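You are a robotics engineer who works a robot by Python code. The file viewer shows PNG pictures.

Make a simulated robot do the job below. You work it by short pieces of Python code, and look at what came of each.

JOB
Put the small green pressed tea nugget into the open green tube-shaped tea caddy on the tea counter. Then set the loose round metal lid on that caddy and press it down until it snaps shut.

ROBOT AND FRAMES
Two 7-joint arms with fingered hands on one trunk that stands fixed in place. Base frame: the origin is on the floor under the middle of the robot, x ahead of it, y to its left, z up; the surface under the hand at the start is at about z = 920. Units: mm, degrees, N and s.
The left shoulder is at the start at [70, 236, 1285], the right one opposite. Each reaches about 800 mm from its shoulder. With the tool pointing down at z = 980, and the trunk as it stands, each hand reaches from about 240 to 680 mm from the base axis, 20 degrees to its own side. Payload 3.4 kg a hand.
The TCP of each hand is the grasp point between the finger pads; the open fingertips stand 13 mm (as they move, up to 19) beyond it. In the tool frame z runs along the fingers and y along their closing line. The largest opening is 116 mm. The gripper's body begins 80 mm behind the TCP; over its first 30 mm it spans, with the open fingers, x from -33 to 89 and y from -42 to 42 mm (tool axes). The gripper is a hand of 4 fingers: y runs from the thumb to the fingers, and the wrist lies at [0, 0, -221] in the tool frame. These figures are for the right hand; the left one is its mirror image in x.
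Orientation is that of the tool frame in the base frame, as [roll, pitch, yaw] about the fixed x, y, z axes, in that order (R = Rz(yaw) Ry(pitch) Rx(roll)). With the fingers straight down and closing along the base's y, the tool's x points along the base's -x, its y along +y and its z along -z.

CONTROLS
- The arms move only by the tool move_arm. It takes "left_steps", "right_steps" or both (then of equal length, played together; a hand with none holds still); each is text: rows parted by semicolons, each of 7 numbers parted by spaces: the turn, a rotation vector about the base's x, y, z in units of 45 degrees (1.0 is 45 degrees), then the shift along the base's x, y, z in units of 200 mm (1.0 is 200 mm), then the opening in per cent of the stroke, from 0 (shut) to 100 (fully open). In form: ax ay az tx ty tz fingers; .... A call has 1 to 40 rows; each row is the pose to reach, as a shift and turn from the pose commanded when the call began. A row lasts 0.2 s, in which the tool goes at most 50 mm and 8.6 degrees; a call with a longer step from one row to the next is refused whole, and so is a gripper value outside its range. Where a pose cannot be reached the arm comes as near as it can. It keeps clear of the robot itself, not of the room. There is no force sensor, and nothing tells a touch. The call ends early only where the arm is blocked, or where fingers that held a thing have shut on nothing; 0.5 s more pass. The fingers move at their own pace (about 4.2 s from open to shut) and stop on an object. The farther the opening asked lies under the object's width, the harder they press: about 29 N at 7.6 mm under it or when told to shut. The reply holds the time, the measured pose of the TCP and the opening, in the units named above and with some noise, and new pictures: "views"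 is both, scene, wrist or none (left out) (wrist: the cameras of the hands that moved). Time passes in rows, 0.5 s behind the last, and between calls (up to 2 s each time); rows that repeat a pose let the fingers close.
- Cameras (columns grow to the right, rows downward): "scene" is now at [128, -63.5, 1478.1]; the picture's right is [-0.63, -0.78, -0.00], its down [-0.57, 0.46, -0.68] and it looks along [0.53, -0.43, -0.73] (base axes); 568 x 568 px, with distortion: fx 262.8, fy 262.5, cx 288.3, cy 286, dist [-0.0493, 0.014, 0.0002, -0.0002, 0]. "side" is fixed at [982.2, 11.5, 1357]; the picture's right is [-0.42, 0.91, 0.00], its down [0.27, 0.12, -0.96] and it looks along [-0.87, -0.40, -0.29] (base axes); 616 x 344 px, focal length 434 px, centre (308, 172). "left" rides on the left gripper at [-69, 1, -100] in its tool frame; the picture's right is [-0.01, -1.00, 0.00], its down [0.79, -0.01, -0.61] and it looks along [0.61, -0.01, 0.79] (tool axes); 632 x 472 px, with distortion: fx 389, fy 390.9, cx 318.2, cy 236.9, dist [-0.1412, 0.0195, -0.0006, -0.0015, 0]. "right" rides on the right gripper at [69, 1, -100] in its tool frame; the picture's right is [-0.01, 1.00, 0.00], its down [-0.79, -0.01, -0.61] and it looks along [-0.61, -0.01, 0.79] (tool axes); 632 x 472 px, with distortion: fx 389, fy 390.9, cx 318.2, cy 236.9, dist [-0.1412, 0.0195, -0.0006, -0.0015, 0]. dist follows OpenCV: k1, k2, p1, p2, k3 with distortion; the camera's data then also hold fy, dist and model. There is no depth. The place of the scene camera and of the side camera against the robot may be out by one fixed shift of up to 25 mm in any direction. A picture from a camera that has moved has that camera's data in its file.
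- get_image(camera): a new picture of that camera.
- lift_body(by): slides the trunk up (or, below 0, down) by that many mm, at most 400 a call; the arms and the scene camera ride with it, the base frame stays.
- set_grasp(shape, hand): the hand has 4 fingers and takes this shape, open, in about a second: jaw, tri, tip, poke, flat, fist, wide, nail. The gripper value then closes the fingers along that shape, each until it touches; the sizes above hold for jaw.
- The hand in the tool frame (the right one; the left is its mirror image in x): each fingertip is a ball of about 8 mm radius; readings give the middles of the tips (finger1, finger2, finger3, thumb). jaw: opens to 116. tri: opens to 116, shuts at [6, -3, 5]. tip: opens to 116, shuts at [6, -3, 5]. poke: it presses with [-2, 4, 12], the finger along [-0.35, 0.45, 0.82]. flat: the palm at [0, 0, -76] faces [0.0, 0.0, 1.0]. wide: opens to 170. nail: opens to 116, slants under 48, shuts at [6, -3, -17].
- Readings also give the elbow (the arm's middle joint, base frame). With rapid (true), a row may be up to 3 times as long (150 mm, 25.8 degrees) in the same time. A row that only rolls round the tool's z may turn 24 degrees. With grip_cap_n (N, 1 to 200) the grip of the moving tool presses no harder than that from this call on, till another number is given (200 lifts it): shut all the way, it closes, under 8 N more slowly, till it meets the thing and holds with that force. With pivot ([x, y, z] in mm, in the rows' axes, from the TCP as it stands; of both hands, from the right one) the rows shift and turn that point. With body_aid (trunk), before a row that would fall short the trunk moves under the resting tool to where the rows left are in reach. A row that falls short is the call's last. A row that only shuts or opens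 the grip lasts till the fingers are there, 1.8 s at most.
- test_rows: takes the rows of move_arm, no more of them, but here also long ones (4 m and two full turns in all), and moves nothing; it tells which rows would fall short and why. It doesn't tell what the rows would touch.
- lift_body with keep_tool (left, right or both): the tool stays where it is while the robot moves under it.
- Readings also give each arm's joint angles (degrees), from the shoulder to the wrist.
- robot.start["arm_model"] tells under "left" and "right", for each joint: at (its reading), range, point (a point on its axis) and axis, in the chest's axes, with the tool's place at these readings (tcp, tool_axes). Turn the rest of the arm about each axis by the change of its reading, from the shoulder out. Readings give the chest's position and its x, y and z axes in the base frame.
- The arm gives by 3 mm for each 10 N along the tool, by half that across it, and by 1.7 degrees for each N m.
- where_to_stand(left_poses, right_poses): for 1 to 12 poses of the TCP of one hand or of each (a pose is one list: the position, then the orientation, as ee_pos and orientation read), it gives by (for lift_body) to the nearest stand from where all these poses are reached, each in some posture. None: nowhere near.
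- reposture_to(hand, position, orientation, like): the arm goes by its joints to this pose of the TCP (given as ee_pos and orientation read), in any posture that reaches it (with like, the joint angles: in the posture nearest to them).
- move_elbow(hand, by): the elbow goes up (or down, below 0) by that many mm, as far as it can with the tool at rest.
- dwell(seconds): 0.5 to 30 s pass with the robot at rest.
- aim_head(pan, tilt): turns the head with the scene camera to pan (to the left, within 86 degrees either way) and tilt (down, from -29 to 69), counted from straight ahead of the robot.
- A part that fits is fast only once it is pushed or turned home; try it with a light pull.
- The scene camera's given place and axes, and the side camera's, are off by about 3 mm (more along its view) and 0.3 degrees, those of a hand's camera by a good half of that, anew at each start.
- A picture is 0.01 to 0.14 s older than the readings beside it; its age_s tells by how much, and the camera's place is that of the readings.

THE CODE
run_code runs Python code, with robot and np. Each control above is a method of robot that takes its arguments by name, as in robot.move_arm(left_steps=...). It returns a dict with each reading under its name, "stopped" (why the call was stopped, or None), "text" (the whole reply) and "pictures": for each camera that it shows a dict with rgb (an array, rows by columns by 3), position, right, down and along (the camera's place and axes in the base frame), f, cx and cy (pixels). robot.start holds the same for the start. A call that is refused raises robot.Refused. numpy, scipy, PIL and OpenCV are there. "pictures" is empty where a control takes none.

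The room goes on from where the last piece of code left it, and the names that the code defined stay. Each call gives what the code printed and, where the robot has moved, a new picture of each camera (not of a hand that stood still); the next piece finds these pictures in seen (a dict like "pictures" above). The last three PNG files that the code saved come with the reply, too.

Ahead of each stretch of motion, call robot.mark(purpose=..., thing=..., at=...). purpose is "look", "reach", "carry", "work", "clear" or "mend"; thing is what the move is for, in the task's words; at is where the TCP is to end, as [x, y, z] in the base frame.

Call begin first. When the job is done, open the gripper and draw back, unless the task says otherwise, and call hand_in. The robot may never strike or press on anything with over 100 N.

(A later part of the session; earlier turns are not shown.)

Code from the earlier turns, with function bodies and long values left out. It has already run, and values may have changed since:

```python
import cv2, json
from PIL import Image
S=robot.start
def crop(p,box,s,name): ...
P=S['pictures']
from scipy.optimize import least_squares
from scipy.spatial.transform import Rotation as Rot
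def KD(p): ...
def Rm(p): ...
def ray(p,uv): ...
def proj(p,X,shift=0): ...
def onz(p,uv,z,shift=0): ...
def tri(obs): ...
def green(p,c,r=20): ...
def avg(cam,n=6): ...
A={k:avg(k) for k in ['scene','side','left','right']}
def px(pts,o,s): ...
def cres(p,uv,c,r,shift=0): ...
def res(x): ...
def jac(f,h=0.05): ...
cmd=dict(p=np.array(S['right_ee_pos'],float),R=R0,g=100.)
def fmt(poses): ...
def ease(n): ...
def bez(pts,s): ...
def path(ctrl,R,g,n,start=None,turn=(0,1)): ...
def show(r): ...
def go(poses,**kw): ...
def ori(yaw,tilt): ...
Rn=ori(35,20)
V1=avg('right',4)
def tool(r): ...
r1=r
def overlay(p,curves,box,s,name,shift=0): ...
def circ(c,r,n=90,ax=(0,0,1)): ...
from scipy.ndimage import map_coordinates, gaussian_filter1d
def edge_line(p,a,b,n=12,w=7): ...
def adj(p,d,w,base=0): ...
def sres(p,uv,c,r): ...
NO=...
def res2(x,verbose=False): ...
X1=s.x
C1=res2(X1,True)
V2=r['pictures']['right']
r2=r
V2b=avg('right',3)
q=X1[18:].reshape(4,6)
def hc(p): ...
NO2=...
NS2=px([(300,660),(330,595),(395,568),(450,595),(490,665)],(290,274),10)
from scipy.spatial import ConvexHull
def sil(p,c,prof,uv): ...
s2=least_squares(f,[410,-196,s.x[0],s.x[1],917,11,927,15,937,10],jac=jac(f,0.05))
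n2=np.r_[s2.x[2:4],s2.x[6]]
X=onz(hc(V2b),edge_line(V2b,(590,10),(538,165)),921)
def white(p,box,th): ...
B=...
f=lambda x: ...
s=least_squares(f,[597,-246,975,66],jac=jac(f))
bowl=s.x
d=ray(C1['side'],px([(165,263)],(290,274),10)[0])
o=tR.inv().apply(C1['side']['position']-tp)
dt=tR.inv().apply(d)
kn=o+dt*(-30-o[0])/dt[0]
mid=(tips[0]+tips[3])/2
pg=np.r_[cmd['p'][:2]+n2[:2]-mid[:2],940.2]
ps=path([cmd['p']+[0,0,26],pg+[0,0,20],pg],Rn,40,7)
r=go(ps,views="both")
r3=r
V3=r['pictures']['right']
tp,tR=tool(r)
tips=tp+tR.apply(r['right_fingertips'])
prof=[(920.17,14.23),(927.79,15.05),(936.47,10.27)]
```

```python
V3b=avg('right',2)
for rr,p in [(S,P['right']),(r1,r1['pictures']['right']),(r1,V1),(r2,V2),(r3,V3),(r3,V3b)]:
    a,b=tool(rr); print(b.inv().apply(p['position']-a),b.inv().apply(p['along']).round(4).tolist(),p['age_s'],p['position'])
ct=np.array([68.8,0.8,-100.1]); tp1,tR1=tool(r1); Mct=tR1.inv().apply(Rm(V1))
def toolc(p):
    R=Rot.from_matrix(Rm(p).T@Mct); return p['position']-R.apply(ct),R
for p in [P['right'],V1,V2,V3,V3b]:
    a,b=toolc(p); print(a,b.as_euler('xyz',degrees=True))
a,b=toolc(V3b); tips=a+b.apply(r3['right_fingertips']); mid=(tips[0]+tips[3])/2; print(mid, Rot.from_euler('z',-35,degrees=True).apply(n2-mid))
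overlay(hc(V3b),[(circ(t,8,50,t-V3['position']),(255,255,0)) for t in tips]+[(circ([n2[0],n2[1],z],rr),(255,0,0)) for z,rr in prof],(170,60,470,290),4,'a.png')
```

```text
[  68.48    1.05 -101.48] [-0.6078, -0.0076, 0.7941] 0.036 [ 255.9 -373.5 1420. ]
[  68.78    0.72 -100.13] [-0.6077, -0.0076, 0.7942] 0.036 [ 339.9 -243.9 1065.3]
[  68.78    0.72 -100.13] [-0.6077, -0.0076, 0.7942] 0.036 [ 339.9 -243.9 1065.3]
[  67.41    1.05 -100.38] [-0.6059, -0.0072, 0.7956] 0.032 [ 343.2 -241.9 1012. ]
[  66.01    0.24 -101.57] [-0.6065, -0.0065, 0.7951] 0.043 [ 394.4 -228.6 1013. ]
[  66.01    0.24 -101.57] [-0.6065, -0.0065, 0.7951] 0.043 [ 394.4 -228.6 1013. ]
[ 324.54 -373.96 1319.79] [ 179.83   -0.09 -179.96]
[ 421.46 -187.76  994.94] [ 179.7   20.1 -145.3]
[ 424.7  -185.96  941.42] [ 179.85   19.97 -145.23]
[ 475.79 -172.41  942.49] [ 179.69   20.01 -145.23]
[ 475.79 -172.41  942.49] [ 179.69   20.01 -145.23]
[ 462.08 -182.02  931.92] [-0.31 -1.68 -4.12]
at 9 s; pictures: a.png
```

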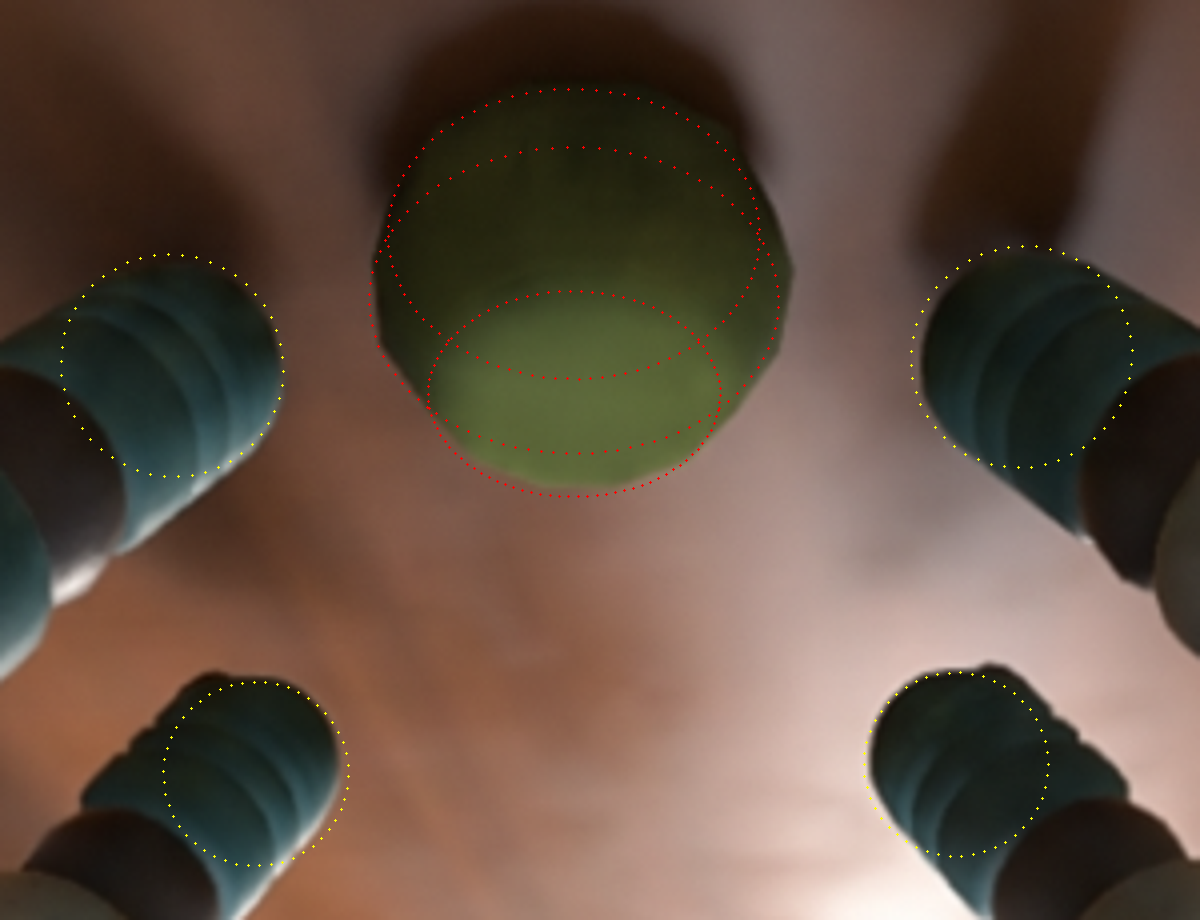

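```python
pg=cmd['p']+Rot.from_euler('z',35,degrees=True).apply([-0.6,-1.2,-2.6])
robot.mark(purpose="reach",thing="small green pressed tea nugget",at=pg.round().tolist())
r=go([(pg,Rn,36),(pg,Rn,0)],grip_cap_n=8,views="both"); r4=r; V4=r['pictures']['right']
print(r['text'])
a,b=toolc(V4); print(a,b.as_euler('xyz',degrees=True)); tips=a+b.apply(r['right_fingertips']); print(tips)
overlay(hc(V4),[(circ(t,8,50,t-V4['position']),(255,255,0)) for t in tips]+[(circ([n2[0],n2[1],z],rr),(255,0,0)) for z,rr in prof],(170,60,470,290),4,'a.png')
```

```text
cmd [ 476.6  -175.85  937.6 ] [ 180.   20. -145.]
stopped None
time_s 10.9
right_ee_pos [474.9, -173.1, 939.7]
right_orientation [179.6, 20.0, -145.3]
right_opening 15.2
right_fingertips [[19.2, 24.6, 4.4], [-19.4, 5.9, 3.4], [-19.6, -6.1, 4.1], [17.4, -15.4, 4.1]]
right_joint angles [-64.1, 141.6, 31.9, 112.9, -102.4, 28.3, 131.7]
right_elbow [280.2, -393.5, 1357.9]
chest position [1.9, 0.6, 1285.6]
time_s: 10.9
left_ee_pos: [406.2, -65.3, 1323.4]
left_orientation: [-180.0, -0.1, 180.0]
left_opening: 115.7
left_shape: jaw
left_fingertips: [[-18.7, 66.2, 5.3], [18.1, 65.3, 5.2], [18.5, -66.1, 4.7], [-19.1, -66.3, 5.6]]
left_joint angles: [140.3, -3.5, -108.1, 64.2, -36.7, 96.6, -27.6]
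left_elbow: [253.2, 191.2, 1488.9]
right_ee_pos: [474.9, -173.1, 939.7]
right_orientation: [179.6, 20.0, -145.3]
right_opening: 15.2
right_shape: tip
right_fingertips: [[19.2, 24.6, 4.4], [-19.4, 5.9, 3.4], [-19.6, -6.1, 4.1], [17.4, -15.4, 4.1]]
right_joint angles: [-64.1, 141.6, 31.9, 112.9, -102.4, 28.3, 131.7]
right_elbow: [280.2, -393.5, 1357.9]
right joints allow a turn about the tool's z of: [40.0, -300.0]
trunk travel left (down, up): [-791.0, 149.0]
chest position: [1.9, 0.6, 1285.6]
chest axes: [[1.0, 0.0, -0.0019], [0.0, 1.0, 0.0005], [0.0019, -0.0005, 1.0]]
head pan, tilt: [-39.0, 46.8]
[ 475.17 -172.12  942.22] [ 179.52   19.98 -145.32]
[[ 447.49 -161.31  931.72]
 [ 487.73 -156.22  945.7 ]
 [ 494.94 -165.82  945.02]
 [ 471.66 -193.24  932.3 ]]
at 11 s; pictures: scene, right, side, a.png
```

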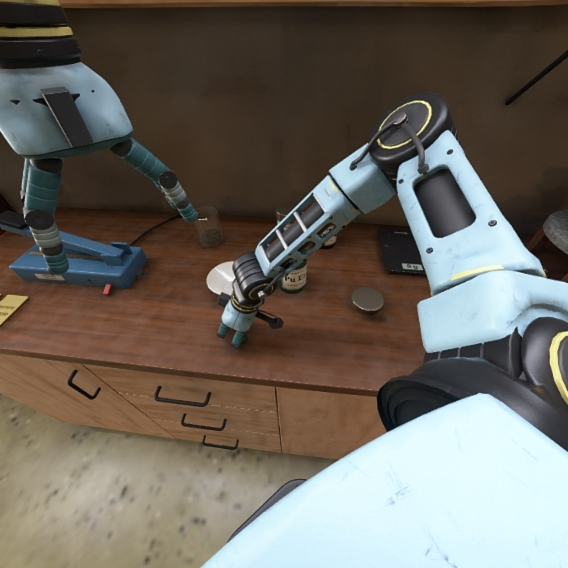

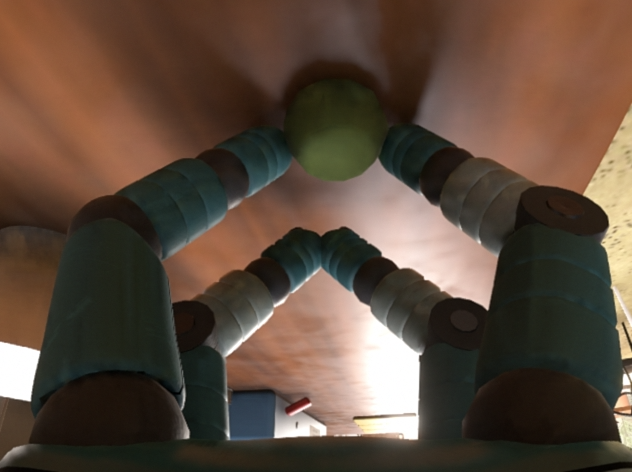

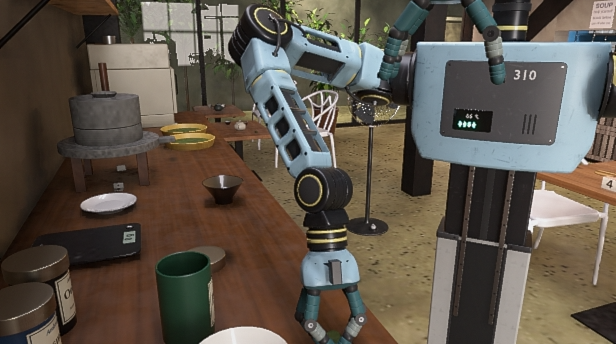

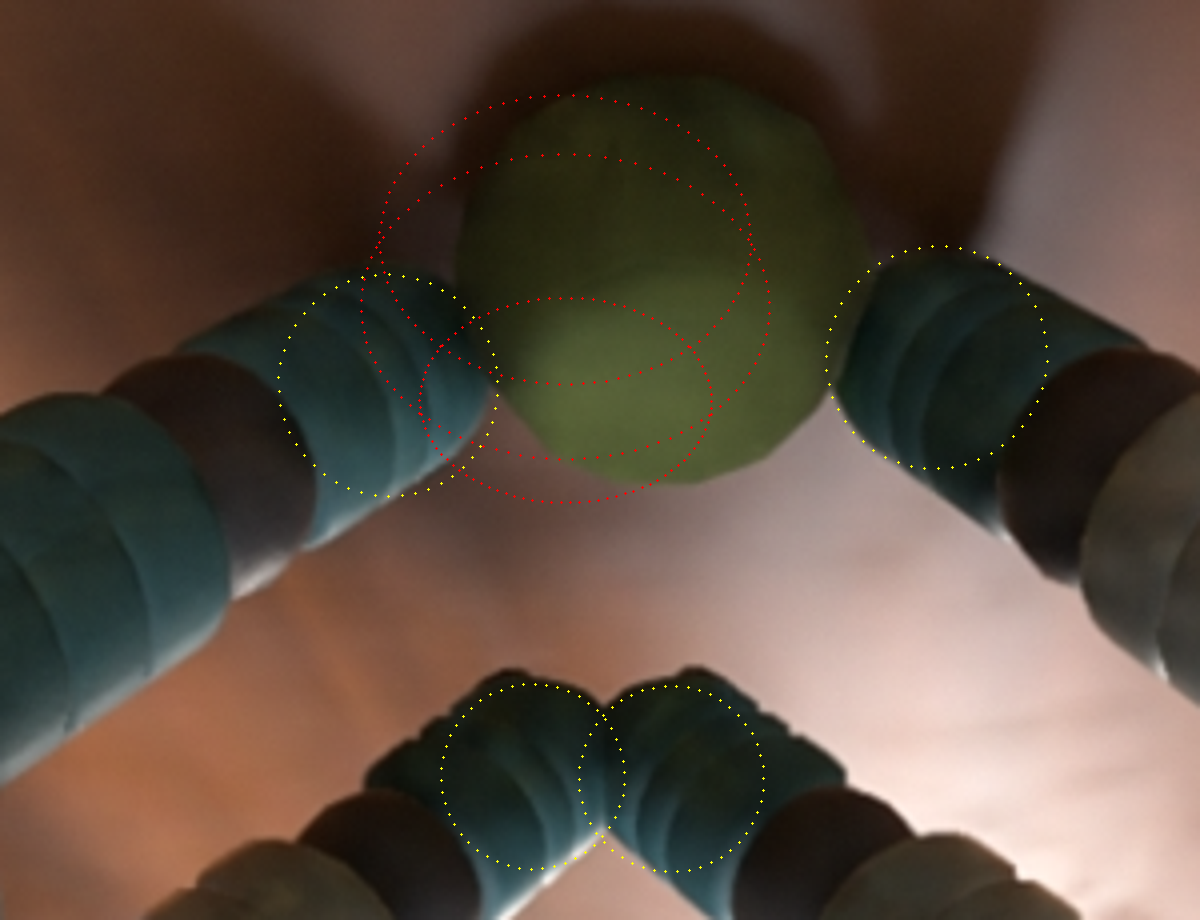

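```python
robot.mark(purpose="carry",thing="small green pressed tea nugget",at=[535,-392,1052])
p0=cmd['p'].copy()
r=go([(p0+[0,0,h],Rn,0) for h in (6,14,22,32,42)],views="both"); r5=r; V5=r['pictures']['right']
a,b=toolc(V5); print(a,b.as_euler('xyz',degrees=True)); tips=a+b.apply(r['right_fingertips']); print(tips)
overlay(hc(V5),[(circ(t,8,50,t-V5['position']),(255,255,0)) for t in tips],(170,60,470,290),4,'a.png')
sd5=avg('side',3);crop(sd5,(290,274,390,344),10,'c.png')
```

```text
cmd [ 476.6  -175.85  979.6 ] [ 180.   20. -145.]
stopped None
time_s 12.5
right_ee_pos [476.7, -174.2, 980.2]
right_orientation [179.8, 20.2, -145.3]
right_opening 14.6
right_fingertips [[19.2, 24.6, 4.4], [-19.4, 5.9, 3.4], [-19.6, -6.1, 4.1], [17.4, -15.4, 4.1]]
right_joint angles [-57.3, 139.1, 32.5, 116.3, -95.1, 32.1, 126.0]
right_elbow [265.0, -404.3, 1383.9]
chest position [3.7, -0.5, 1284.8]
[ 476.5  -173.52  981.57] [ 179.69   20.06 -145.2 ]
[[ 448.84 -162.76  970.98]
 [ 489.04 -157.6   985.06]
 [ 496.25 -167.2   984.41]
 [ 473.04 -194.66  971.67]]
at 13 s; pictures: scene, right, side, a.png, c.png
```

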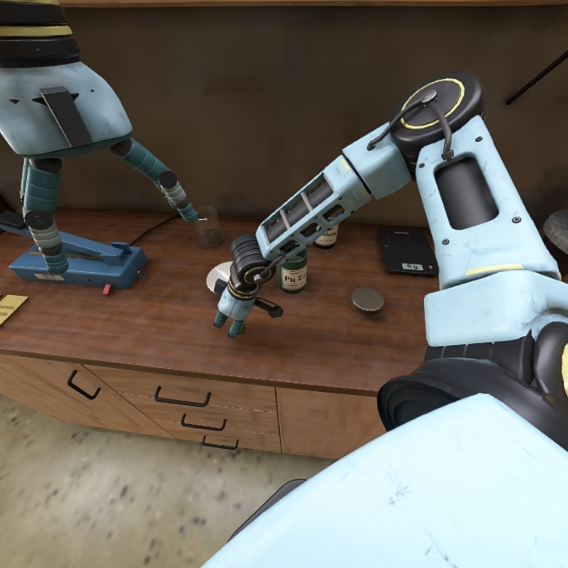

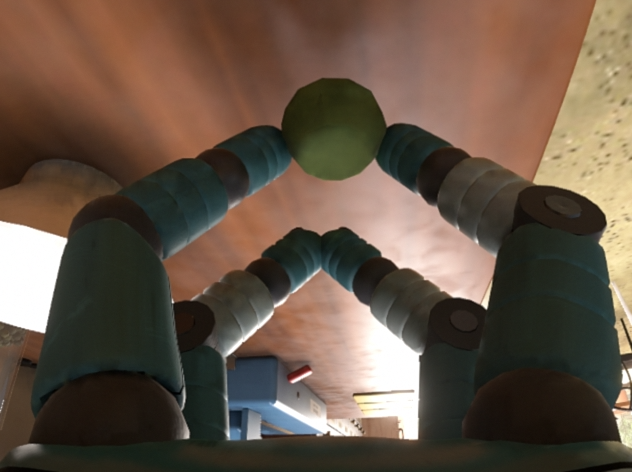

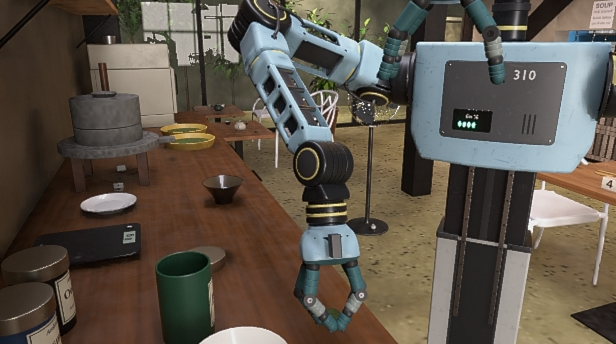

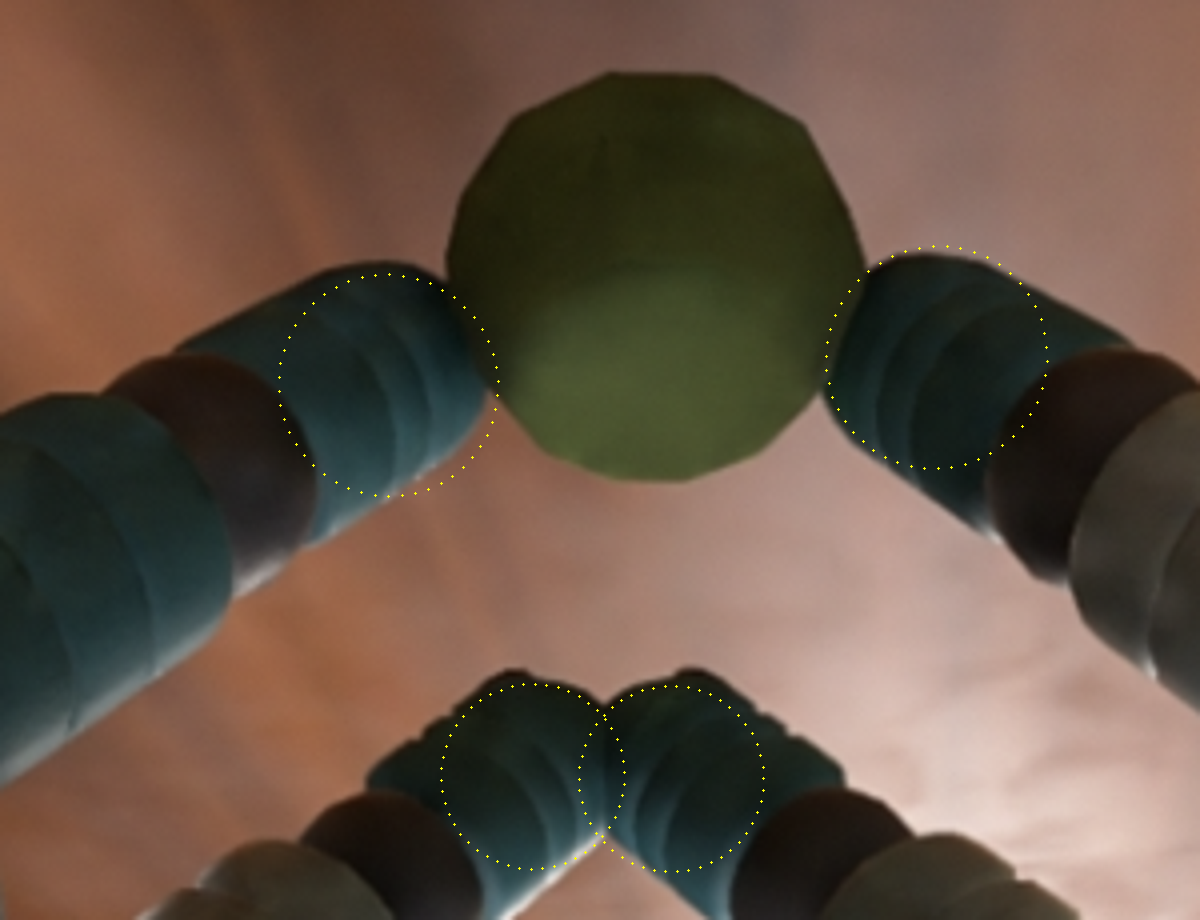

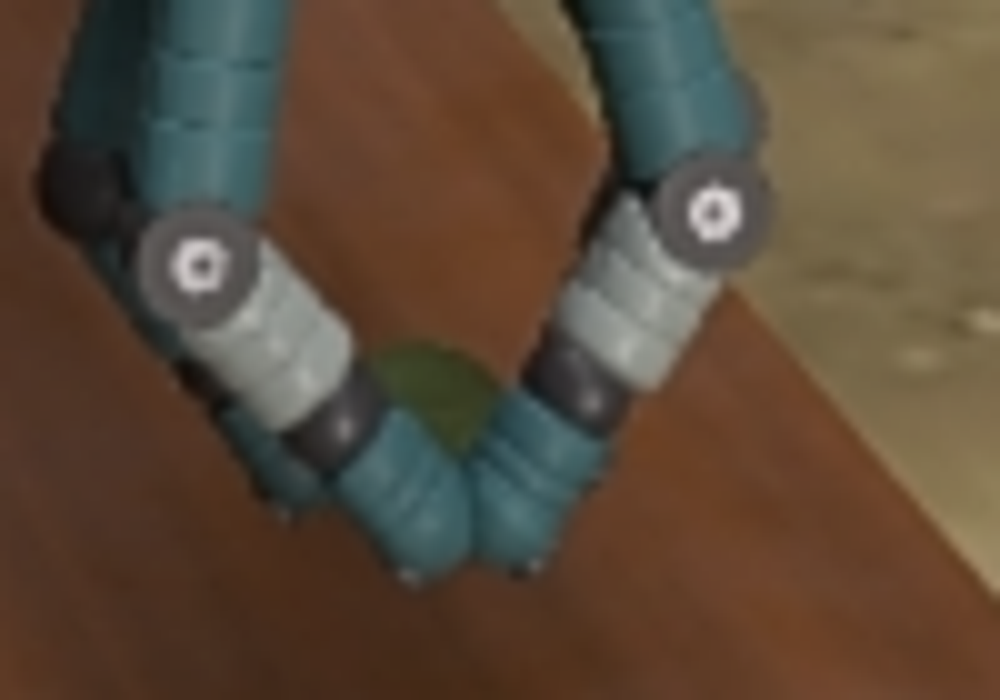

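```python
cad=np.array([525.2,-397.3,1040.5])
fw=np.array([np.cos(np.radians(35)),np.sin(np.radians(35)),0]); lf=np.array([-fw[1],fw[0],0])
ph=np.r_[cad[:2],1064]-3*fw-Rn.apply([19.3,0,4.2])-[0,1.5,1.5]
print(ph)
ps=path([cmd['p']+[0,-15,85],ph+[-25,110,35],ph+[0,0,22],ph],Rn,0,11)
print(np.array([p[0] for p in ps]))
t=robot.test_rows(right_steps=fmt(ps))['text']; print(t)
assert t.startswith('every')
r=go(ps,views="both"); r6=r; V6=avg('right',3); sd6=avg('side',3)
a,b=toolc(V6); print(a,b.as_euler('xyz',degrees=True)); tips=a+b.apply(r['right_fingertips']); print(tips)
overlay(hc(V6),[(circ(cad,40.3,150),(255,0,0))],(140,0,500,290),3,'a.png')
```

```text
[ 536.42 -390.94 1073.05]
[[ 476.66 -176.96  985.14]
 [ 477.46 -181.7  1000.92]
 [ 480.52 -193.52 1023.82]
 [ 486.97 -215.21 1048.28]
 [ 496.32 -245.85 1068.76]
 [ 506.97 -281.51 1082.48]
 [ 517.3  -317.55 1089.14]
 [ 526.07 -349.76 1089.7 ]
 [ 532.46 -374.57 1085.5 ]
 [ 535.9  -388.71 1078.06]
 [ 536.42 -390.94 1073.05]]
every row is in reach
right fingertips at the last pose, as now bent (base frame): [[508.0, -379.0, 1063.0], [547.0, -374.0, 1076.0], [554.0, -383.0, 1076.0], [531.0, -411.0, 1063.0]]
cmd [ 536.42 -390.94 1073.05] [ 180.   20. -145.]
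stopped None
time_s 15.5
right_ee_pos [536.2, -388.0, 1073.4]
right_orientation [180.0, 20.0, -145.1]
right_opening 14.5
right_fingertips [[19.2, 24.6, 4.4], [-19.4, 5.9, 3.4], [-19.6, -6.1, 4.1], [17.4, -15.4, 4.1]]
right_joint angles [-45.9, 114.5, 32.9, 91.3, -64.9, 56.0, 66.4]
right_elbow [177.4, -479.9, 1358.4]
chest position [2.4, -2.6, 1283.6]
[ 535.01 -388.37 1074.11] [ 179.87   19.91 -144.97]
[[ 507.32 -377.73 1063.49]
 [ 547.5  -372.4  1077.53]
 [ 554.75 -381.98 1076.92]
 [ 531.6  -409.56 1064.3 ]]
at 16 s; pictures: scene, right, side, a.png
```

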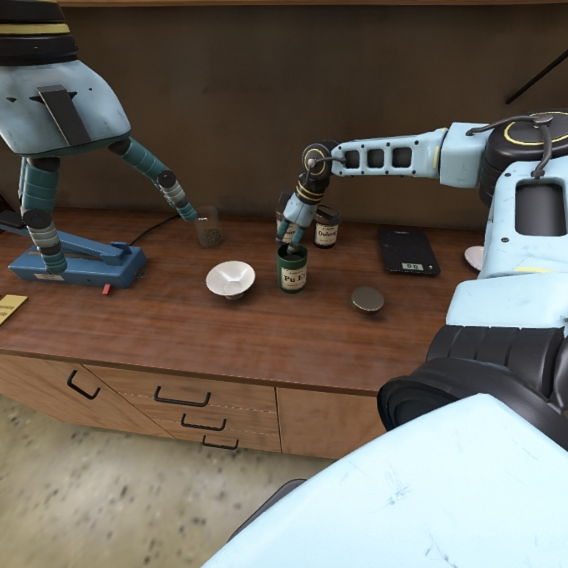

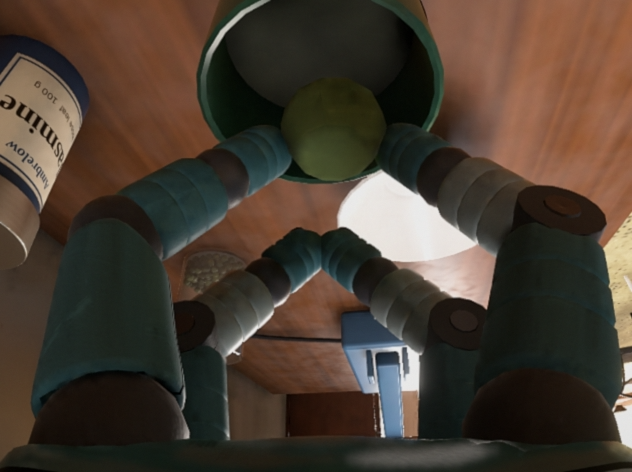

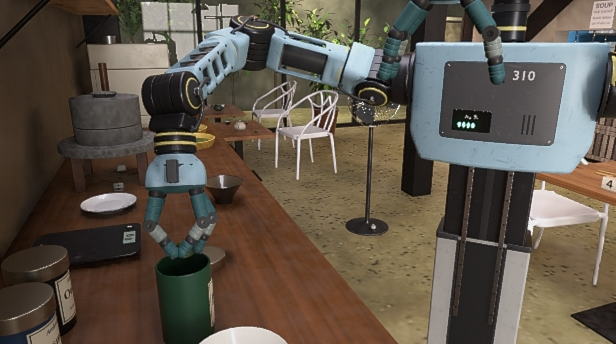

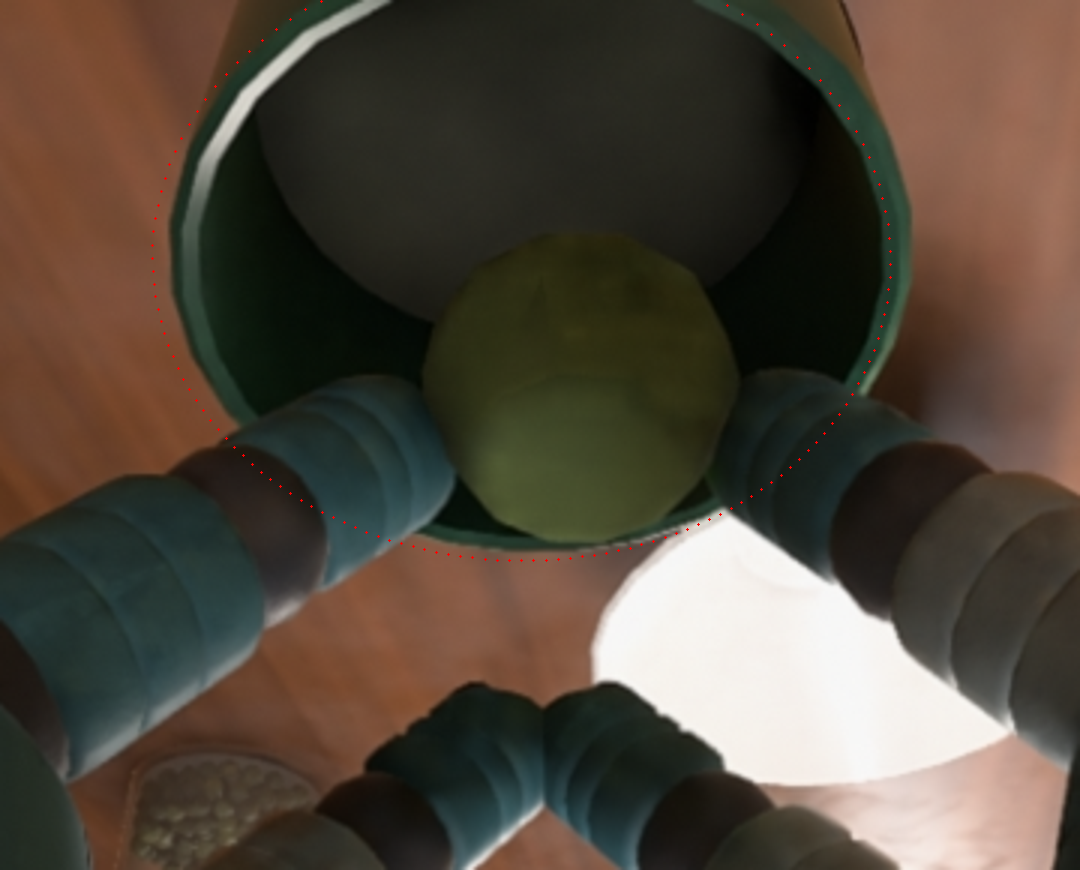

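```python
pr=cmd['p']+[0,0,-18]
ps=path([pr],Rn,0,3)+[(pr,Rn,0),(pr,Rn,34),(pr,Rn,34)]
r=go(ps,views="both"); r7=r; V7=avg('right',3); sd7=avg('side',3)
a,b=toolc(V7); print(a,b.as_euler('xyz',degrees=True)); tips=a+b.apply(r['right_fingertips']); print(tips)
overlay(hc(V7),[(circ(cad,40.3,150),(255,0,0))],(140,0,500,290),3,'a.png')
```

```text
cmd [ 536.42 -390.94 1055.05] [ 180.   20. -145.]
stopped None
time_s 18.1
right_ee_pos [534.7, -389.5, 1056.7]
right_orientation [180.0, 20.0, -145.0]
right_opening 39.9
right_fingertips [[19.7, 31.9, 4.0], [-19.2, 26.5, 4.5], [-19.2, -27.3, 4.4], [18.7, -26.9, 4.9]]
right_joint angles [-47.7, 114.7, 32.2, 91.3, -65.0, 53.6, 66.0]
right_elbow [178.7, -477.3, 1352.8]
chest position [2.3, -2.6, 1283.6]
[ 533.52 -388.19 1058.46] [ 179.9    19.82 -144.84]
[[ 501.09 -372.01 1048.07]
 [ 534.26 -355.25 1060.78]
 [ 565.24 -399.24 1060.78]
 [ 536.   -419.34 1047.46]]
at 18 s; pictures: scene, right, side, a.png
```

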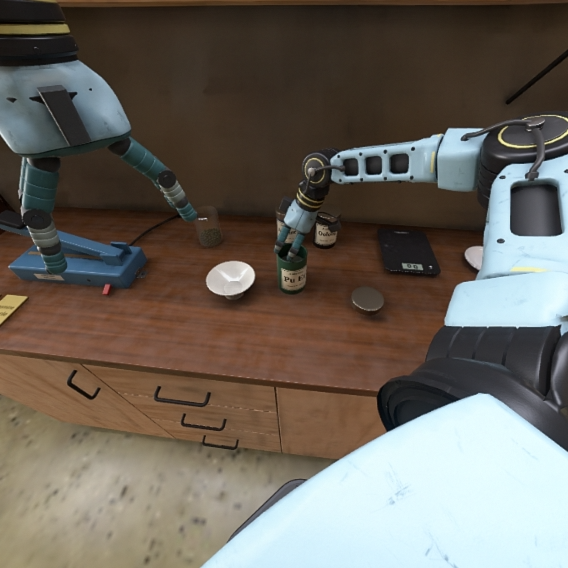

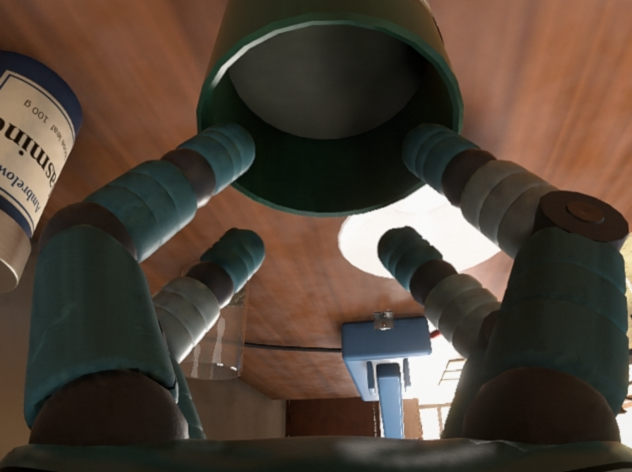

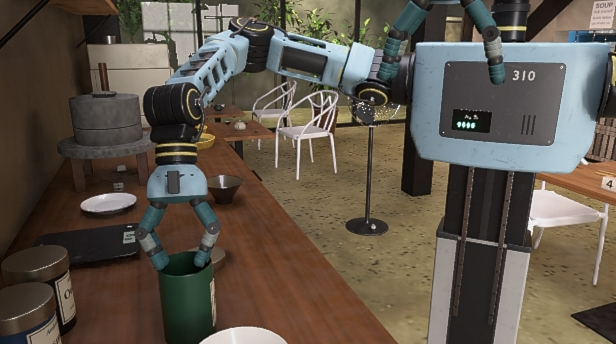

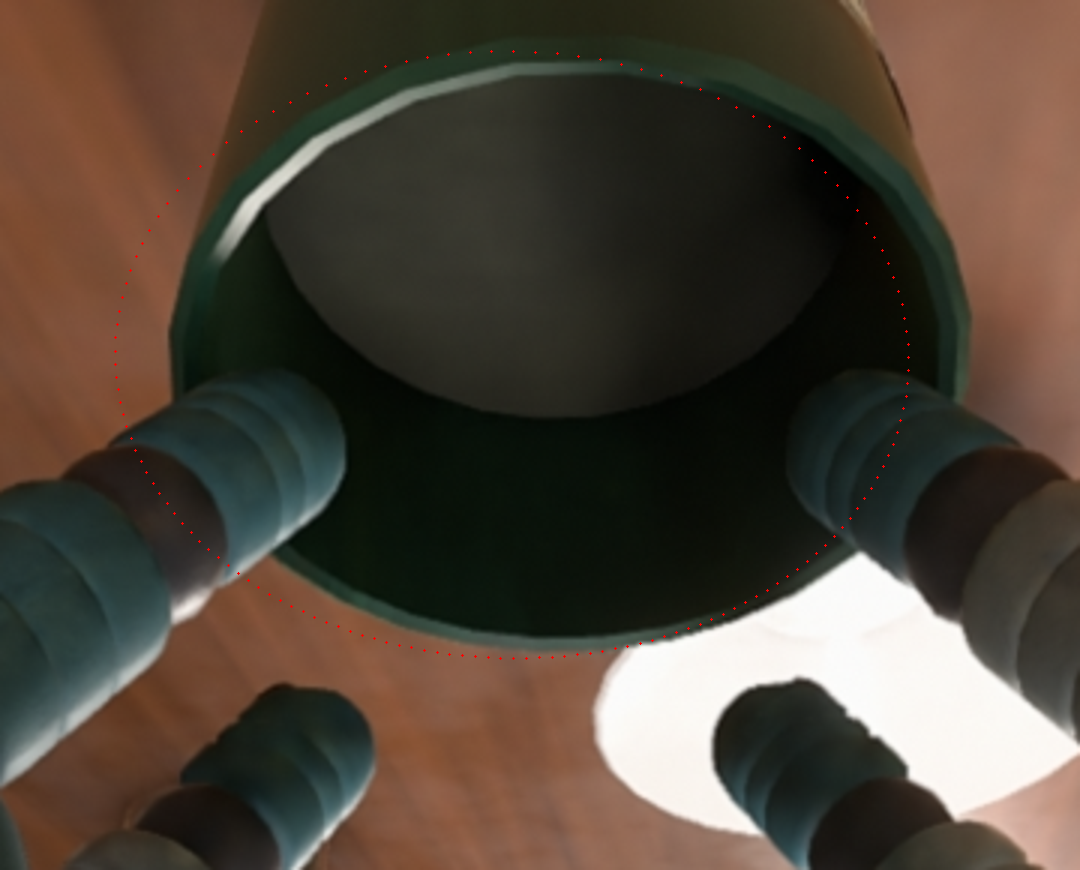

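```python
Rl=ori(35,0)
pv=np.r_[cad[:2],1112]-22*fw
robot.mark(purpose="clear",thing="small green pressed tea nugget",at=pv.round().tolist())
p0=cmd['p'].copy()
ps=[(p0+[0,0,4],Rn,34),(p0+[0,0,12],Rn,34),(p0+[0,0,24],Rn,34)]
rv=(Rl*Rn.inv()).as_rotvec()
for s_,g in zip((0.22,0.47,0.72,0.91,1.0),(45,55,65,70,70)):
    ps.append((bez([p0+[0,0,24],np.r_[p0[:2],1108],pv],s_),Rot.from_rotvec(rv*s_)*Rn,g))
r=go(ps,views="both"); r8=r; V8=avg('right',4); sd8=avg('side',4); sc8=avg('scene',4)
a,b=toolc(V8); print(a,b.as_euler('xyz',degrees=True))
overlay(hc(V8),[(circ(cad,40.3,150),(255,0,0))],(200,40,440,270),4,'a.png')
```

```text
cmd [ 507.18 -409.92 1112.  ] [ 180.    0. -145.]
stopped None
time_s 20.3
right_ee_pos [508.1, -407.7, 1111.9]
right_orientation [179.9, 0.2, -145.2]
right_opening 81.4
right_fingertips [[19.6, 47.8, 5.2], [-18.3, 48.1, 5.0], [-18.8, -48.2, 5.4], [18.1, -47.7, 5.1]]
right_joint angles [-44.1, 125.3, 32.7, 83.8, -62.9, 76.9, 68.3]
right_elbow [204.2, -451.7, 1390.2]
chest position [3.4, -2.4, 1286.0]
[ 506.63 -407.78 1114.77] [ 179.71    0.14 -145.14]
at 20 s; pictures: scene, right, side, a.png
```

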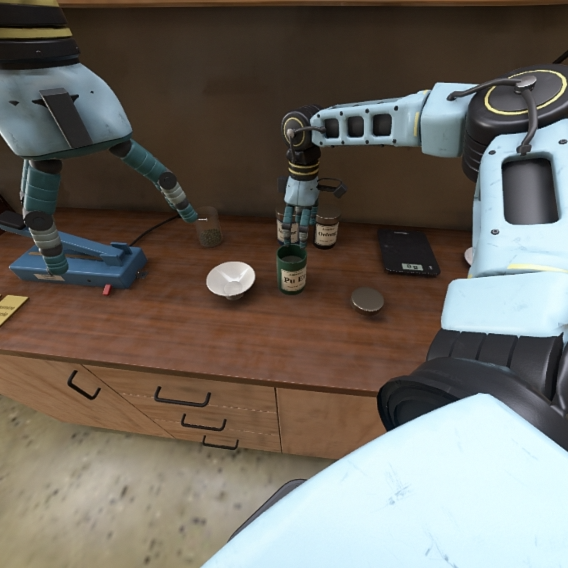

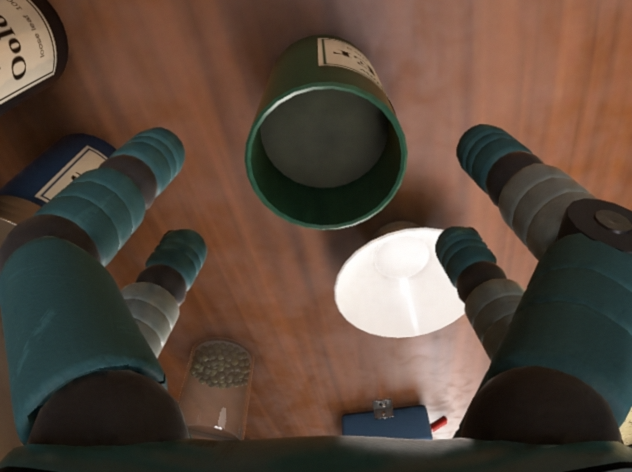

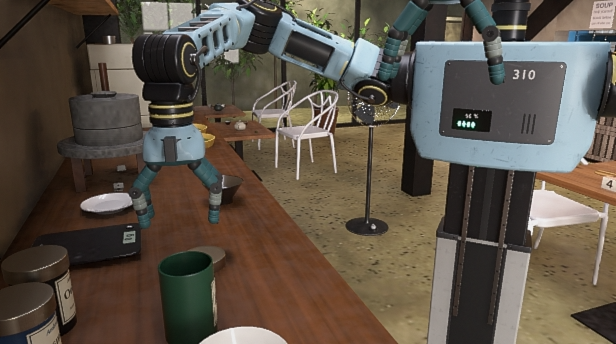

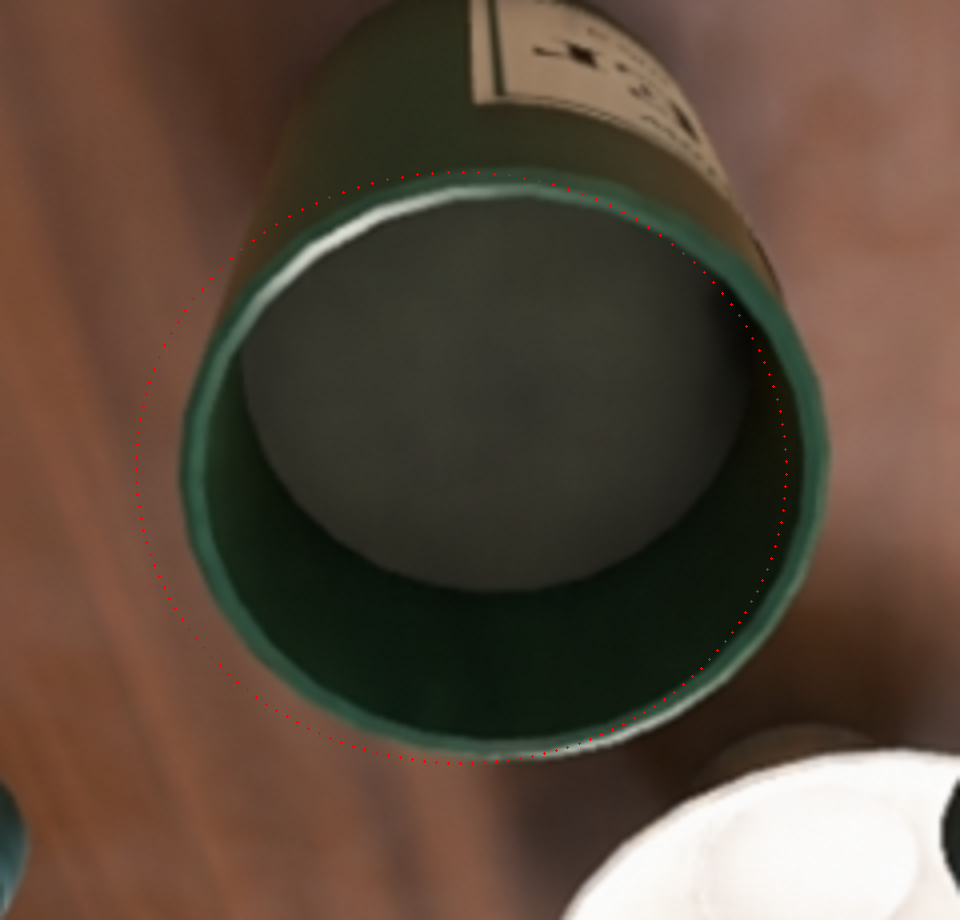

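```python
lf8=avg('left',3)
def gam(p,g=0.6): return (255*(p['rgb']/255.)**g).astype(np.uint8)
crop(gam(sc8),(0,150,568,568),2,'a.png')
im=np.hstack([cv2.resize(gam(sd8)[120:344,100:420],None,fx=3,fy=3,interpolation=cv2.INTER_CUBIC),cv2.resize(lf8['rgb'],(900,672))]); Image.fromarray(im).save('b.png')
im=np.clip(V8['rgb'][70:240,235:420].astype(float)*3,0,255).astype(np.uint8); crop(im,(0,0,185,170),5,'c.png')
for k,p in dict(scene0=A['scene'],scene=sc8,side=sd8,left=lf8,right=V8,right7=V7).items():
    h=cv2.cvtColor(p['rgb'],cv2.COLOR_RGB2HSV)
    m=((h[...,0]>32)&(h[...,0]<50)&(h[...,1]>85)&(h[...,2]>40)).astype(np.uint8)
    m=cv2.morphologyEx(m,cv2.MORPH_OPEN,np.ones((3,3),np.uint8))
    n,l,st,ce=cv2.connectedComponentsWithStats(m); print(k,[(ce[i].round().tolist(),int(st[i,4])) for i in range(1,n) if not(k=='side' and ce[i][1]<150)])
```

```text
scene0 [([256.0, 347.0], 71)]
scene []
side []
left []
right [([305.0, 72.0], 591)]
right7 [([285.0, 9.0], 159), ([311.0, 13.0], 9), ([324.0, 15.0], 119), ([357.0, 16.0], 164), ([376.0, 18.0], 12), ([264.0, 24.0], 16)]
at 20 s; pictures: a.png, b.png, c.png
```

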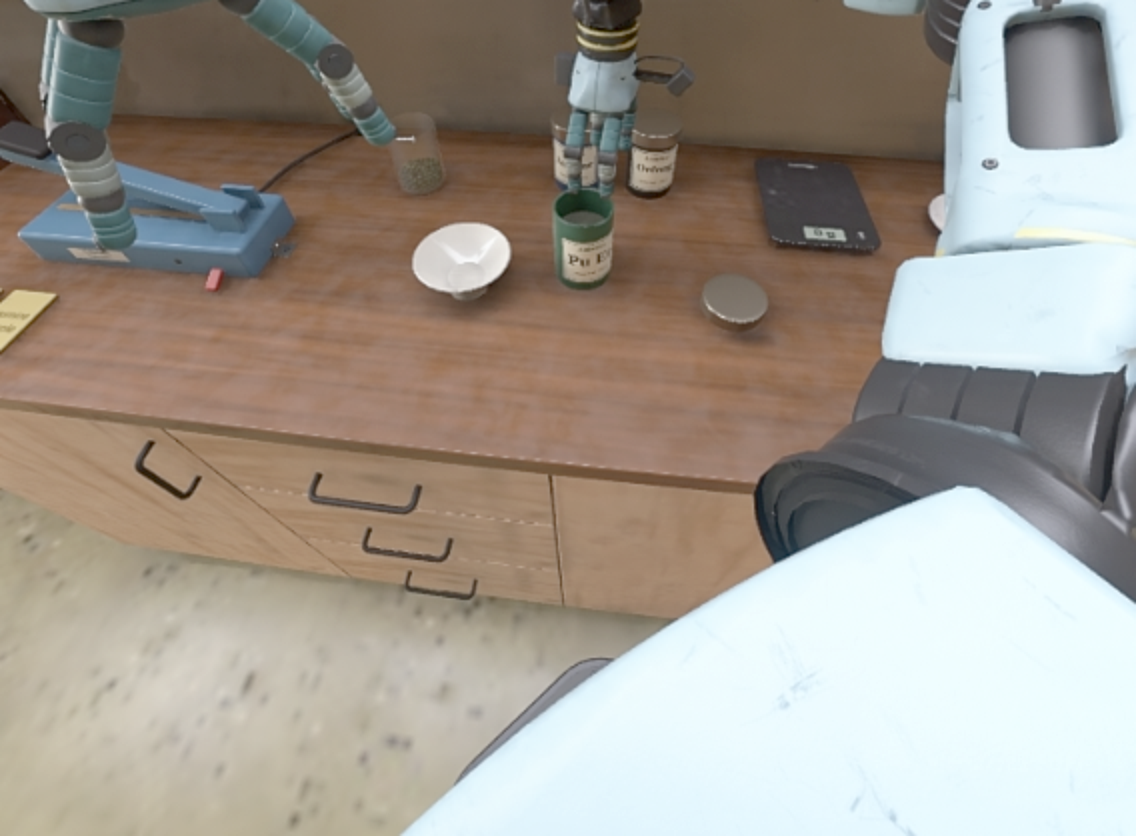

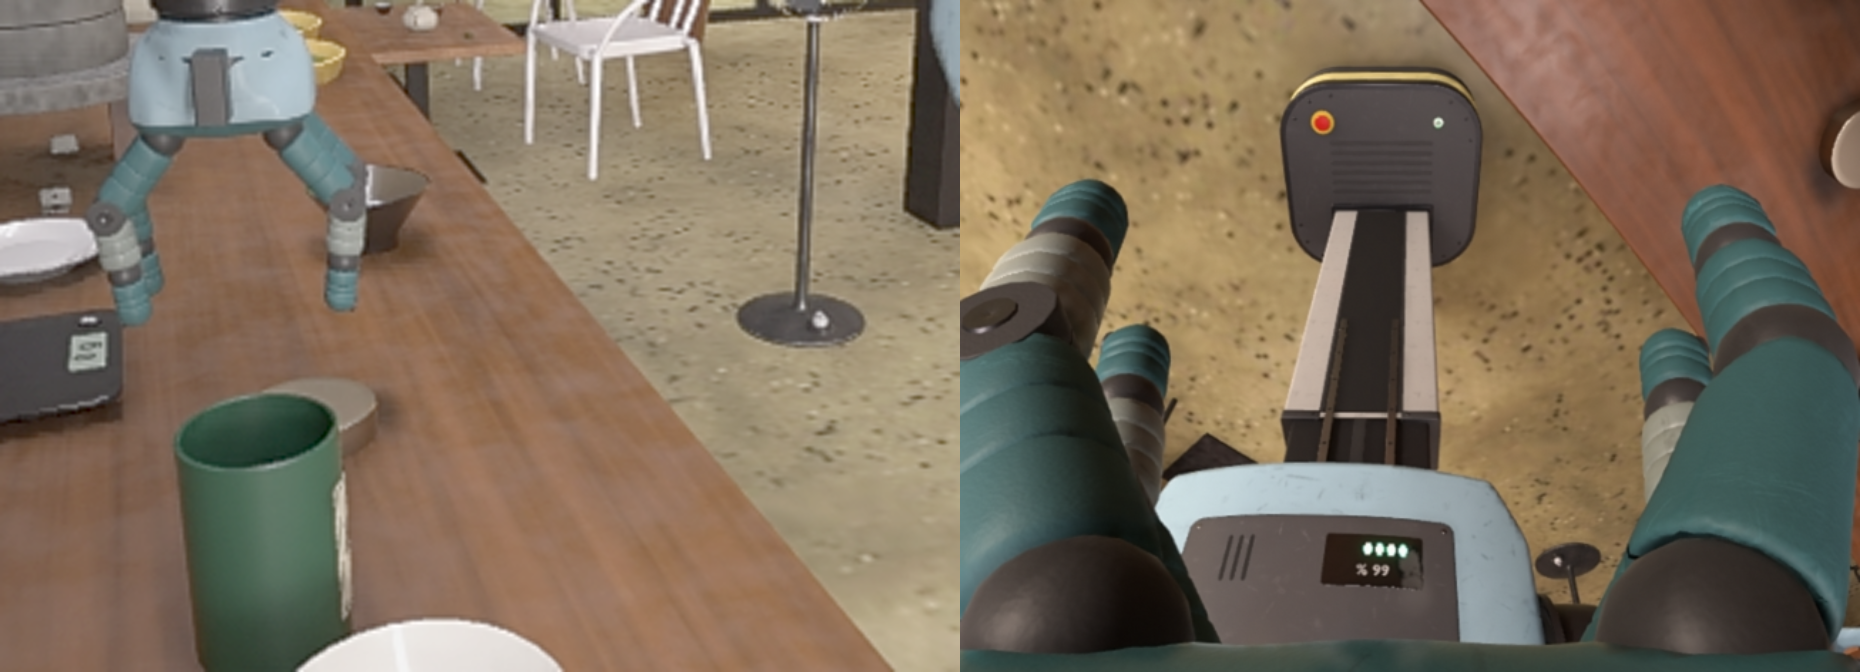

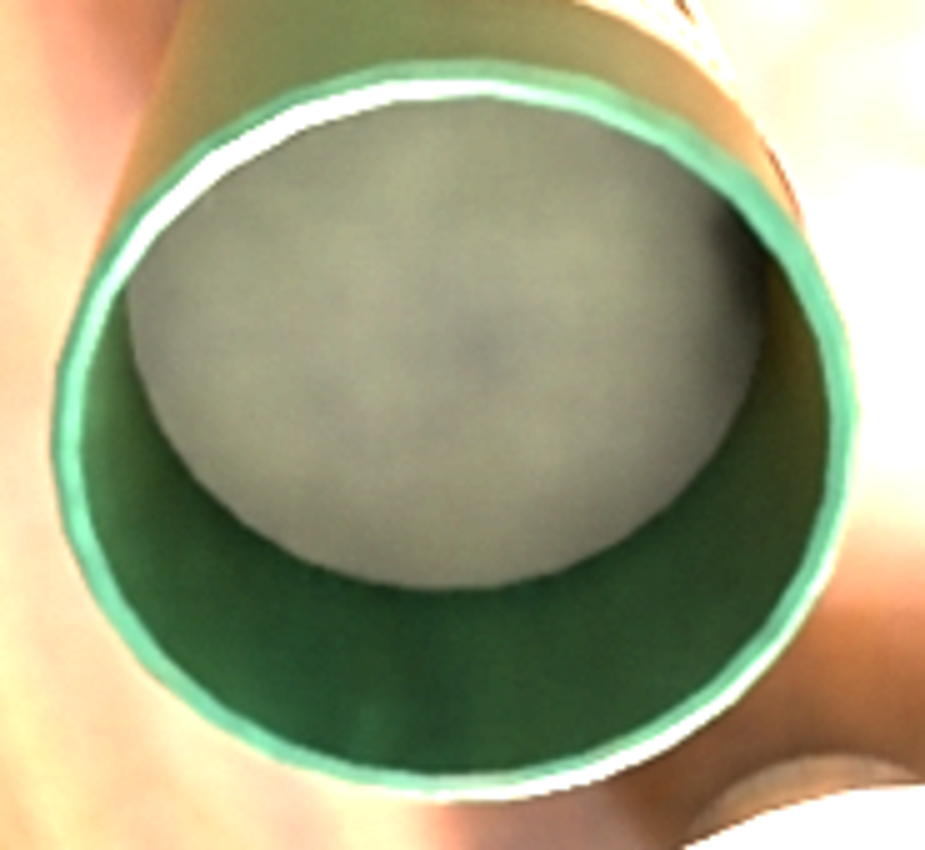

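```python
def edge_circ(p,c,r,F,angs,w=4,sign=0,ax=None,sig=6):
    out=[];st=[]
    for t in np.radians(angs):
        e=np.cos(t)*fw+np.sin(t)*lf; tg=-np.sin(t)*fw+np.cos(t)*lf
        u=proj(p,c+r*e); d=proj(p,c+r*e+tg*0.5)-u; d/=np.linalg.norm(d); n=np.array([-d[1],d[0]])
        if n@(proj(p,c+(r+1)*e)-u)<0: n=-n
        if not(3<u[0]<F.shape[1]-3 and 3<u[1]<F.shape[0]-3): continue
        s=np.arange(-w-2,w+2,0.1)
        pr=np.mean([map_coordinates(F,[u[1]+k*d[1]+s*n[1],u[0]+k*d[0]+s*n[0]],order=1,mode='nearest') for k in (-1,0,1)],0)
        g=gaussian_filter1d(pr,sig,order=1); g=np.abs(g) if sign==0 else sign*g
        g[:20]=0;g[-20:]=0;i=np.argmax(g); out.append(u+s[i]*n); st.append(g[i])
    return np.array(out)
def RG(p): a=p['rgb'].astype(float); return a[...,0]-a[...,1]
def LU(p): return p['rgb'].astype(float).mean(2)
def rres(p,uv,c,r): return np.linalg.norm(onz(p,uv,c[2])[:,:2]-c[:2],axis=1)-r
c0=cad+5.5*lf-1.0*fw
def rimobs(p,c0,far,near):
    q=hc(p)
    return dict(p=q,o=np.vstack([edge_circ(q,c0,40.3,p['rgb'][...,0].astype(float)-0.6*p['rgb'][...,1],far,4,1),edge_circ(q,c0,40.3,LU(p),near,1.8,-1)]),i=edge_circ(q,c0,37.3,LU(p),np.r_[far,near],3.5,1))
o8=rimobs(V8,c0,np.arange(-110,111,5),np.arange(130,231,5))
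o7=rimobs(V7,c0-0.7*fw,np.r_[np.arange(-110,-84,5),np.arange(-45,46,5),np.arange(85,111,5)],np.arange(130,231,5))
for obs in ([o8],[o7],[o7,o8]):
    f=lambda x: np.concatenate([np.r_[rres(o['p'],o['o'],x[:3],x[3]),rres(o['p'],o['i'],x[:3],x[4])] for o in obs]+[[(x[2]-1040)*(5 if len(obs)==1 else 0)]])
    s=least_squares(f,np.r_[c0,40.3,37.3],loss='soft_l1',f_scale=0.3); print(s.x,np.std(s.fun))
    if obs[0] is o8: c8=s.x.copy()
overlay(o8['p'],[(circ(c8[:3],c8[3],150),(255,0,0)),(onz(o8['p'],o8['o'],1000),(255,255,0)),(onz(o8['p'],o8['i'],1000),(0,255,255)),(circ([c8[0],c8[1],920.5],c8[3],150),(255,0,255))],(220,20,440,250),4,'a.png')
overlay(C1['side']|dict(rgb=sd8['rgb']),[(circ(c8[:3],c8[3],90),(255,0,0))],(145,235,245,300),10,'b.png')
```

```text
[ 521.84 -393.03 1040.     40.17   37.29] 0.7597211024269647
[ 521.19 -392.99 1040.     40.49   37.48] 0.5035451834336544
[ 521.9  -392.81 1039.46   40.46   37.56] 0.6930611485355231
at 20 s; pictures: a.png, b.png
```

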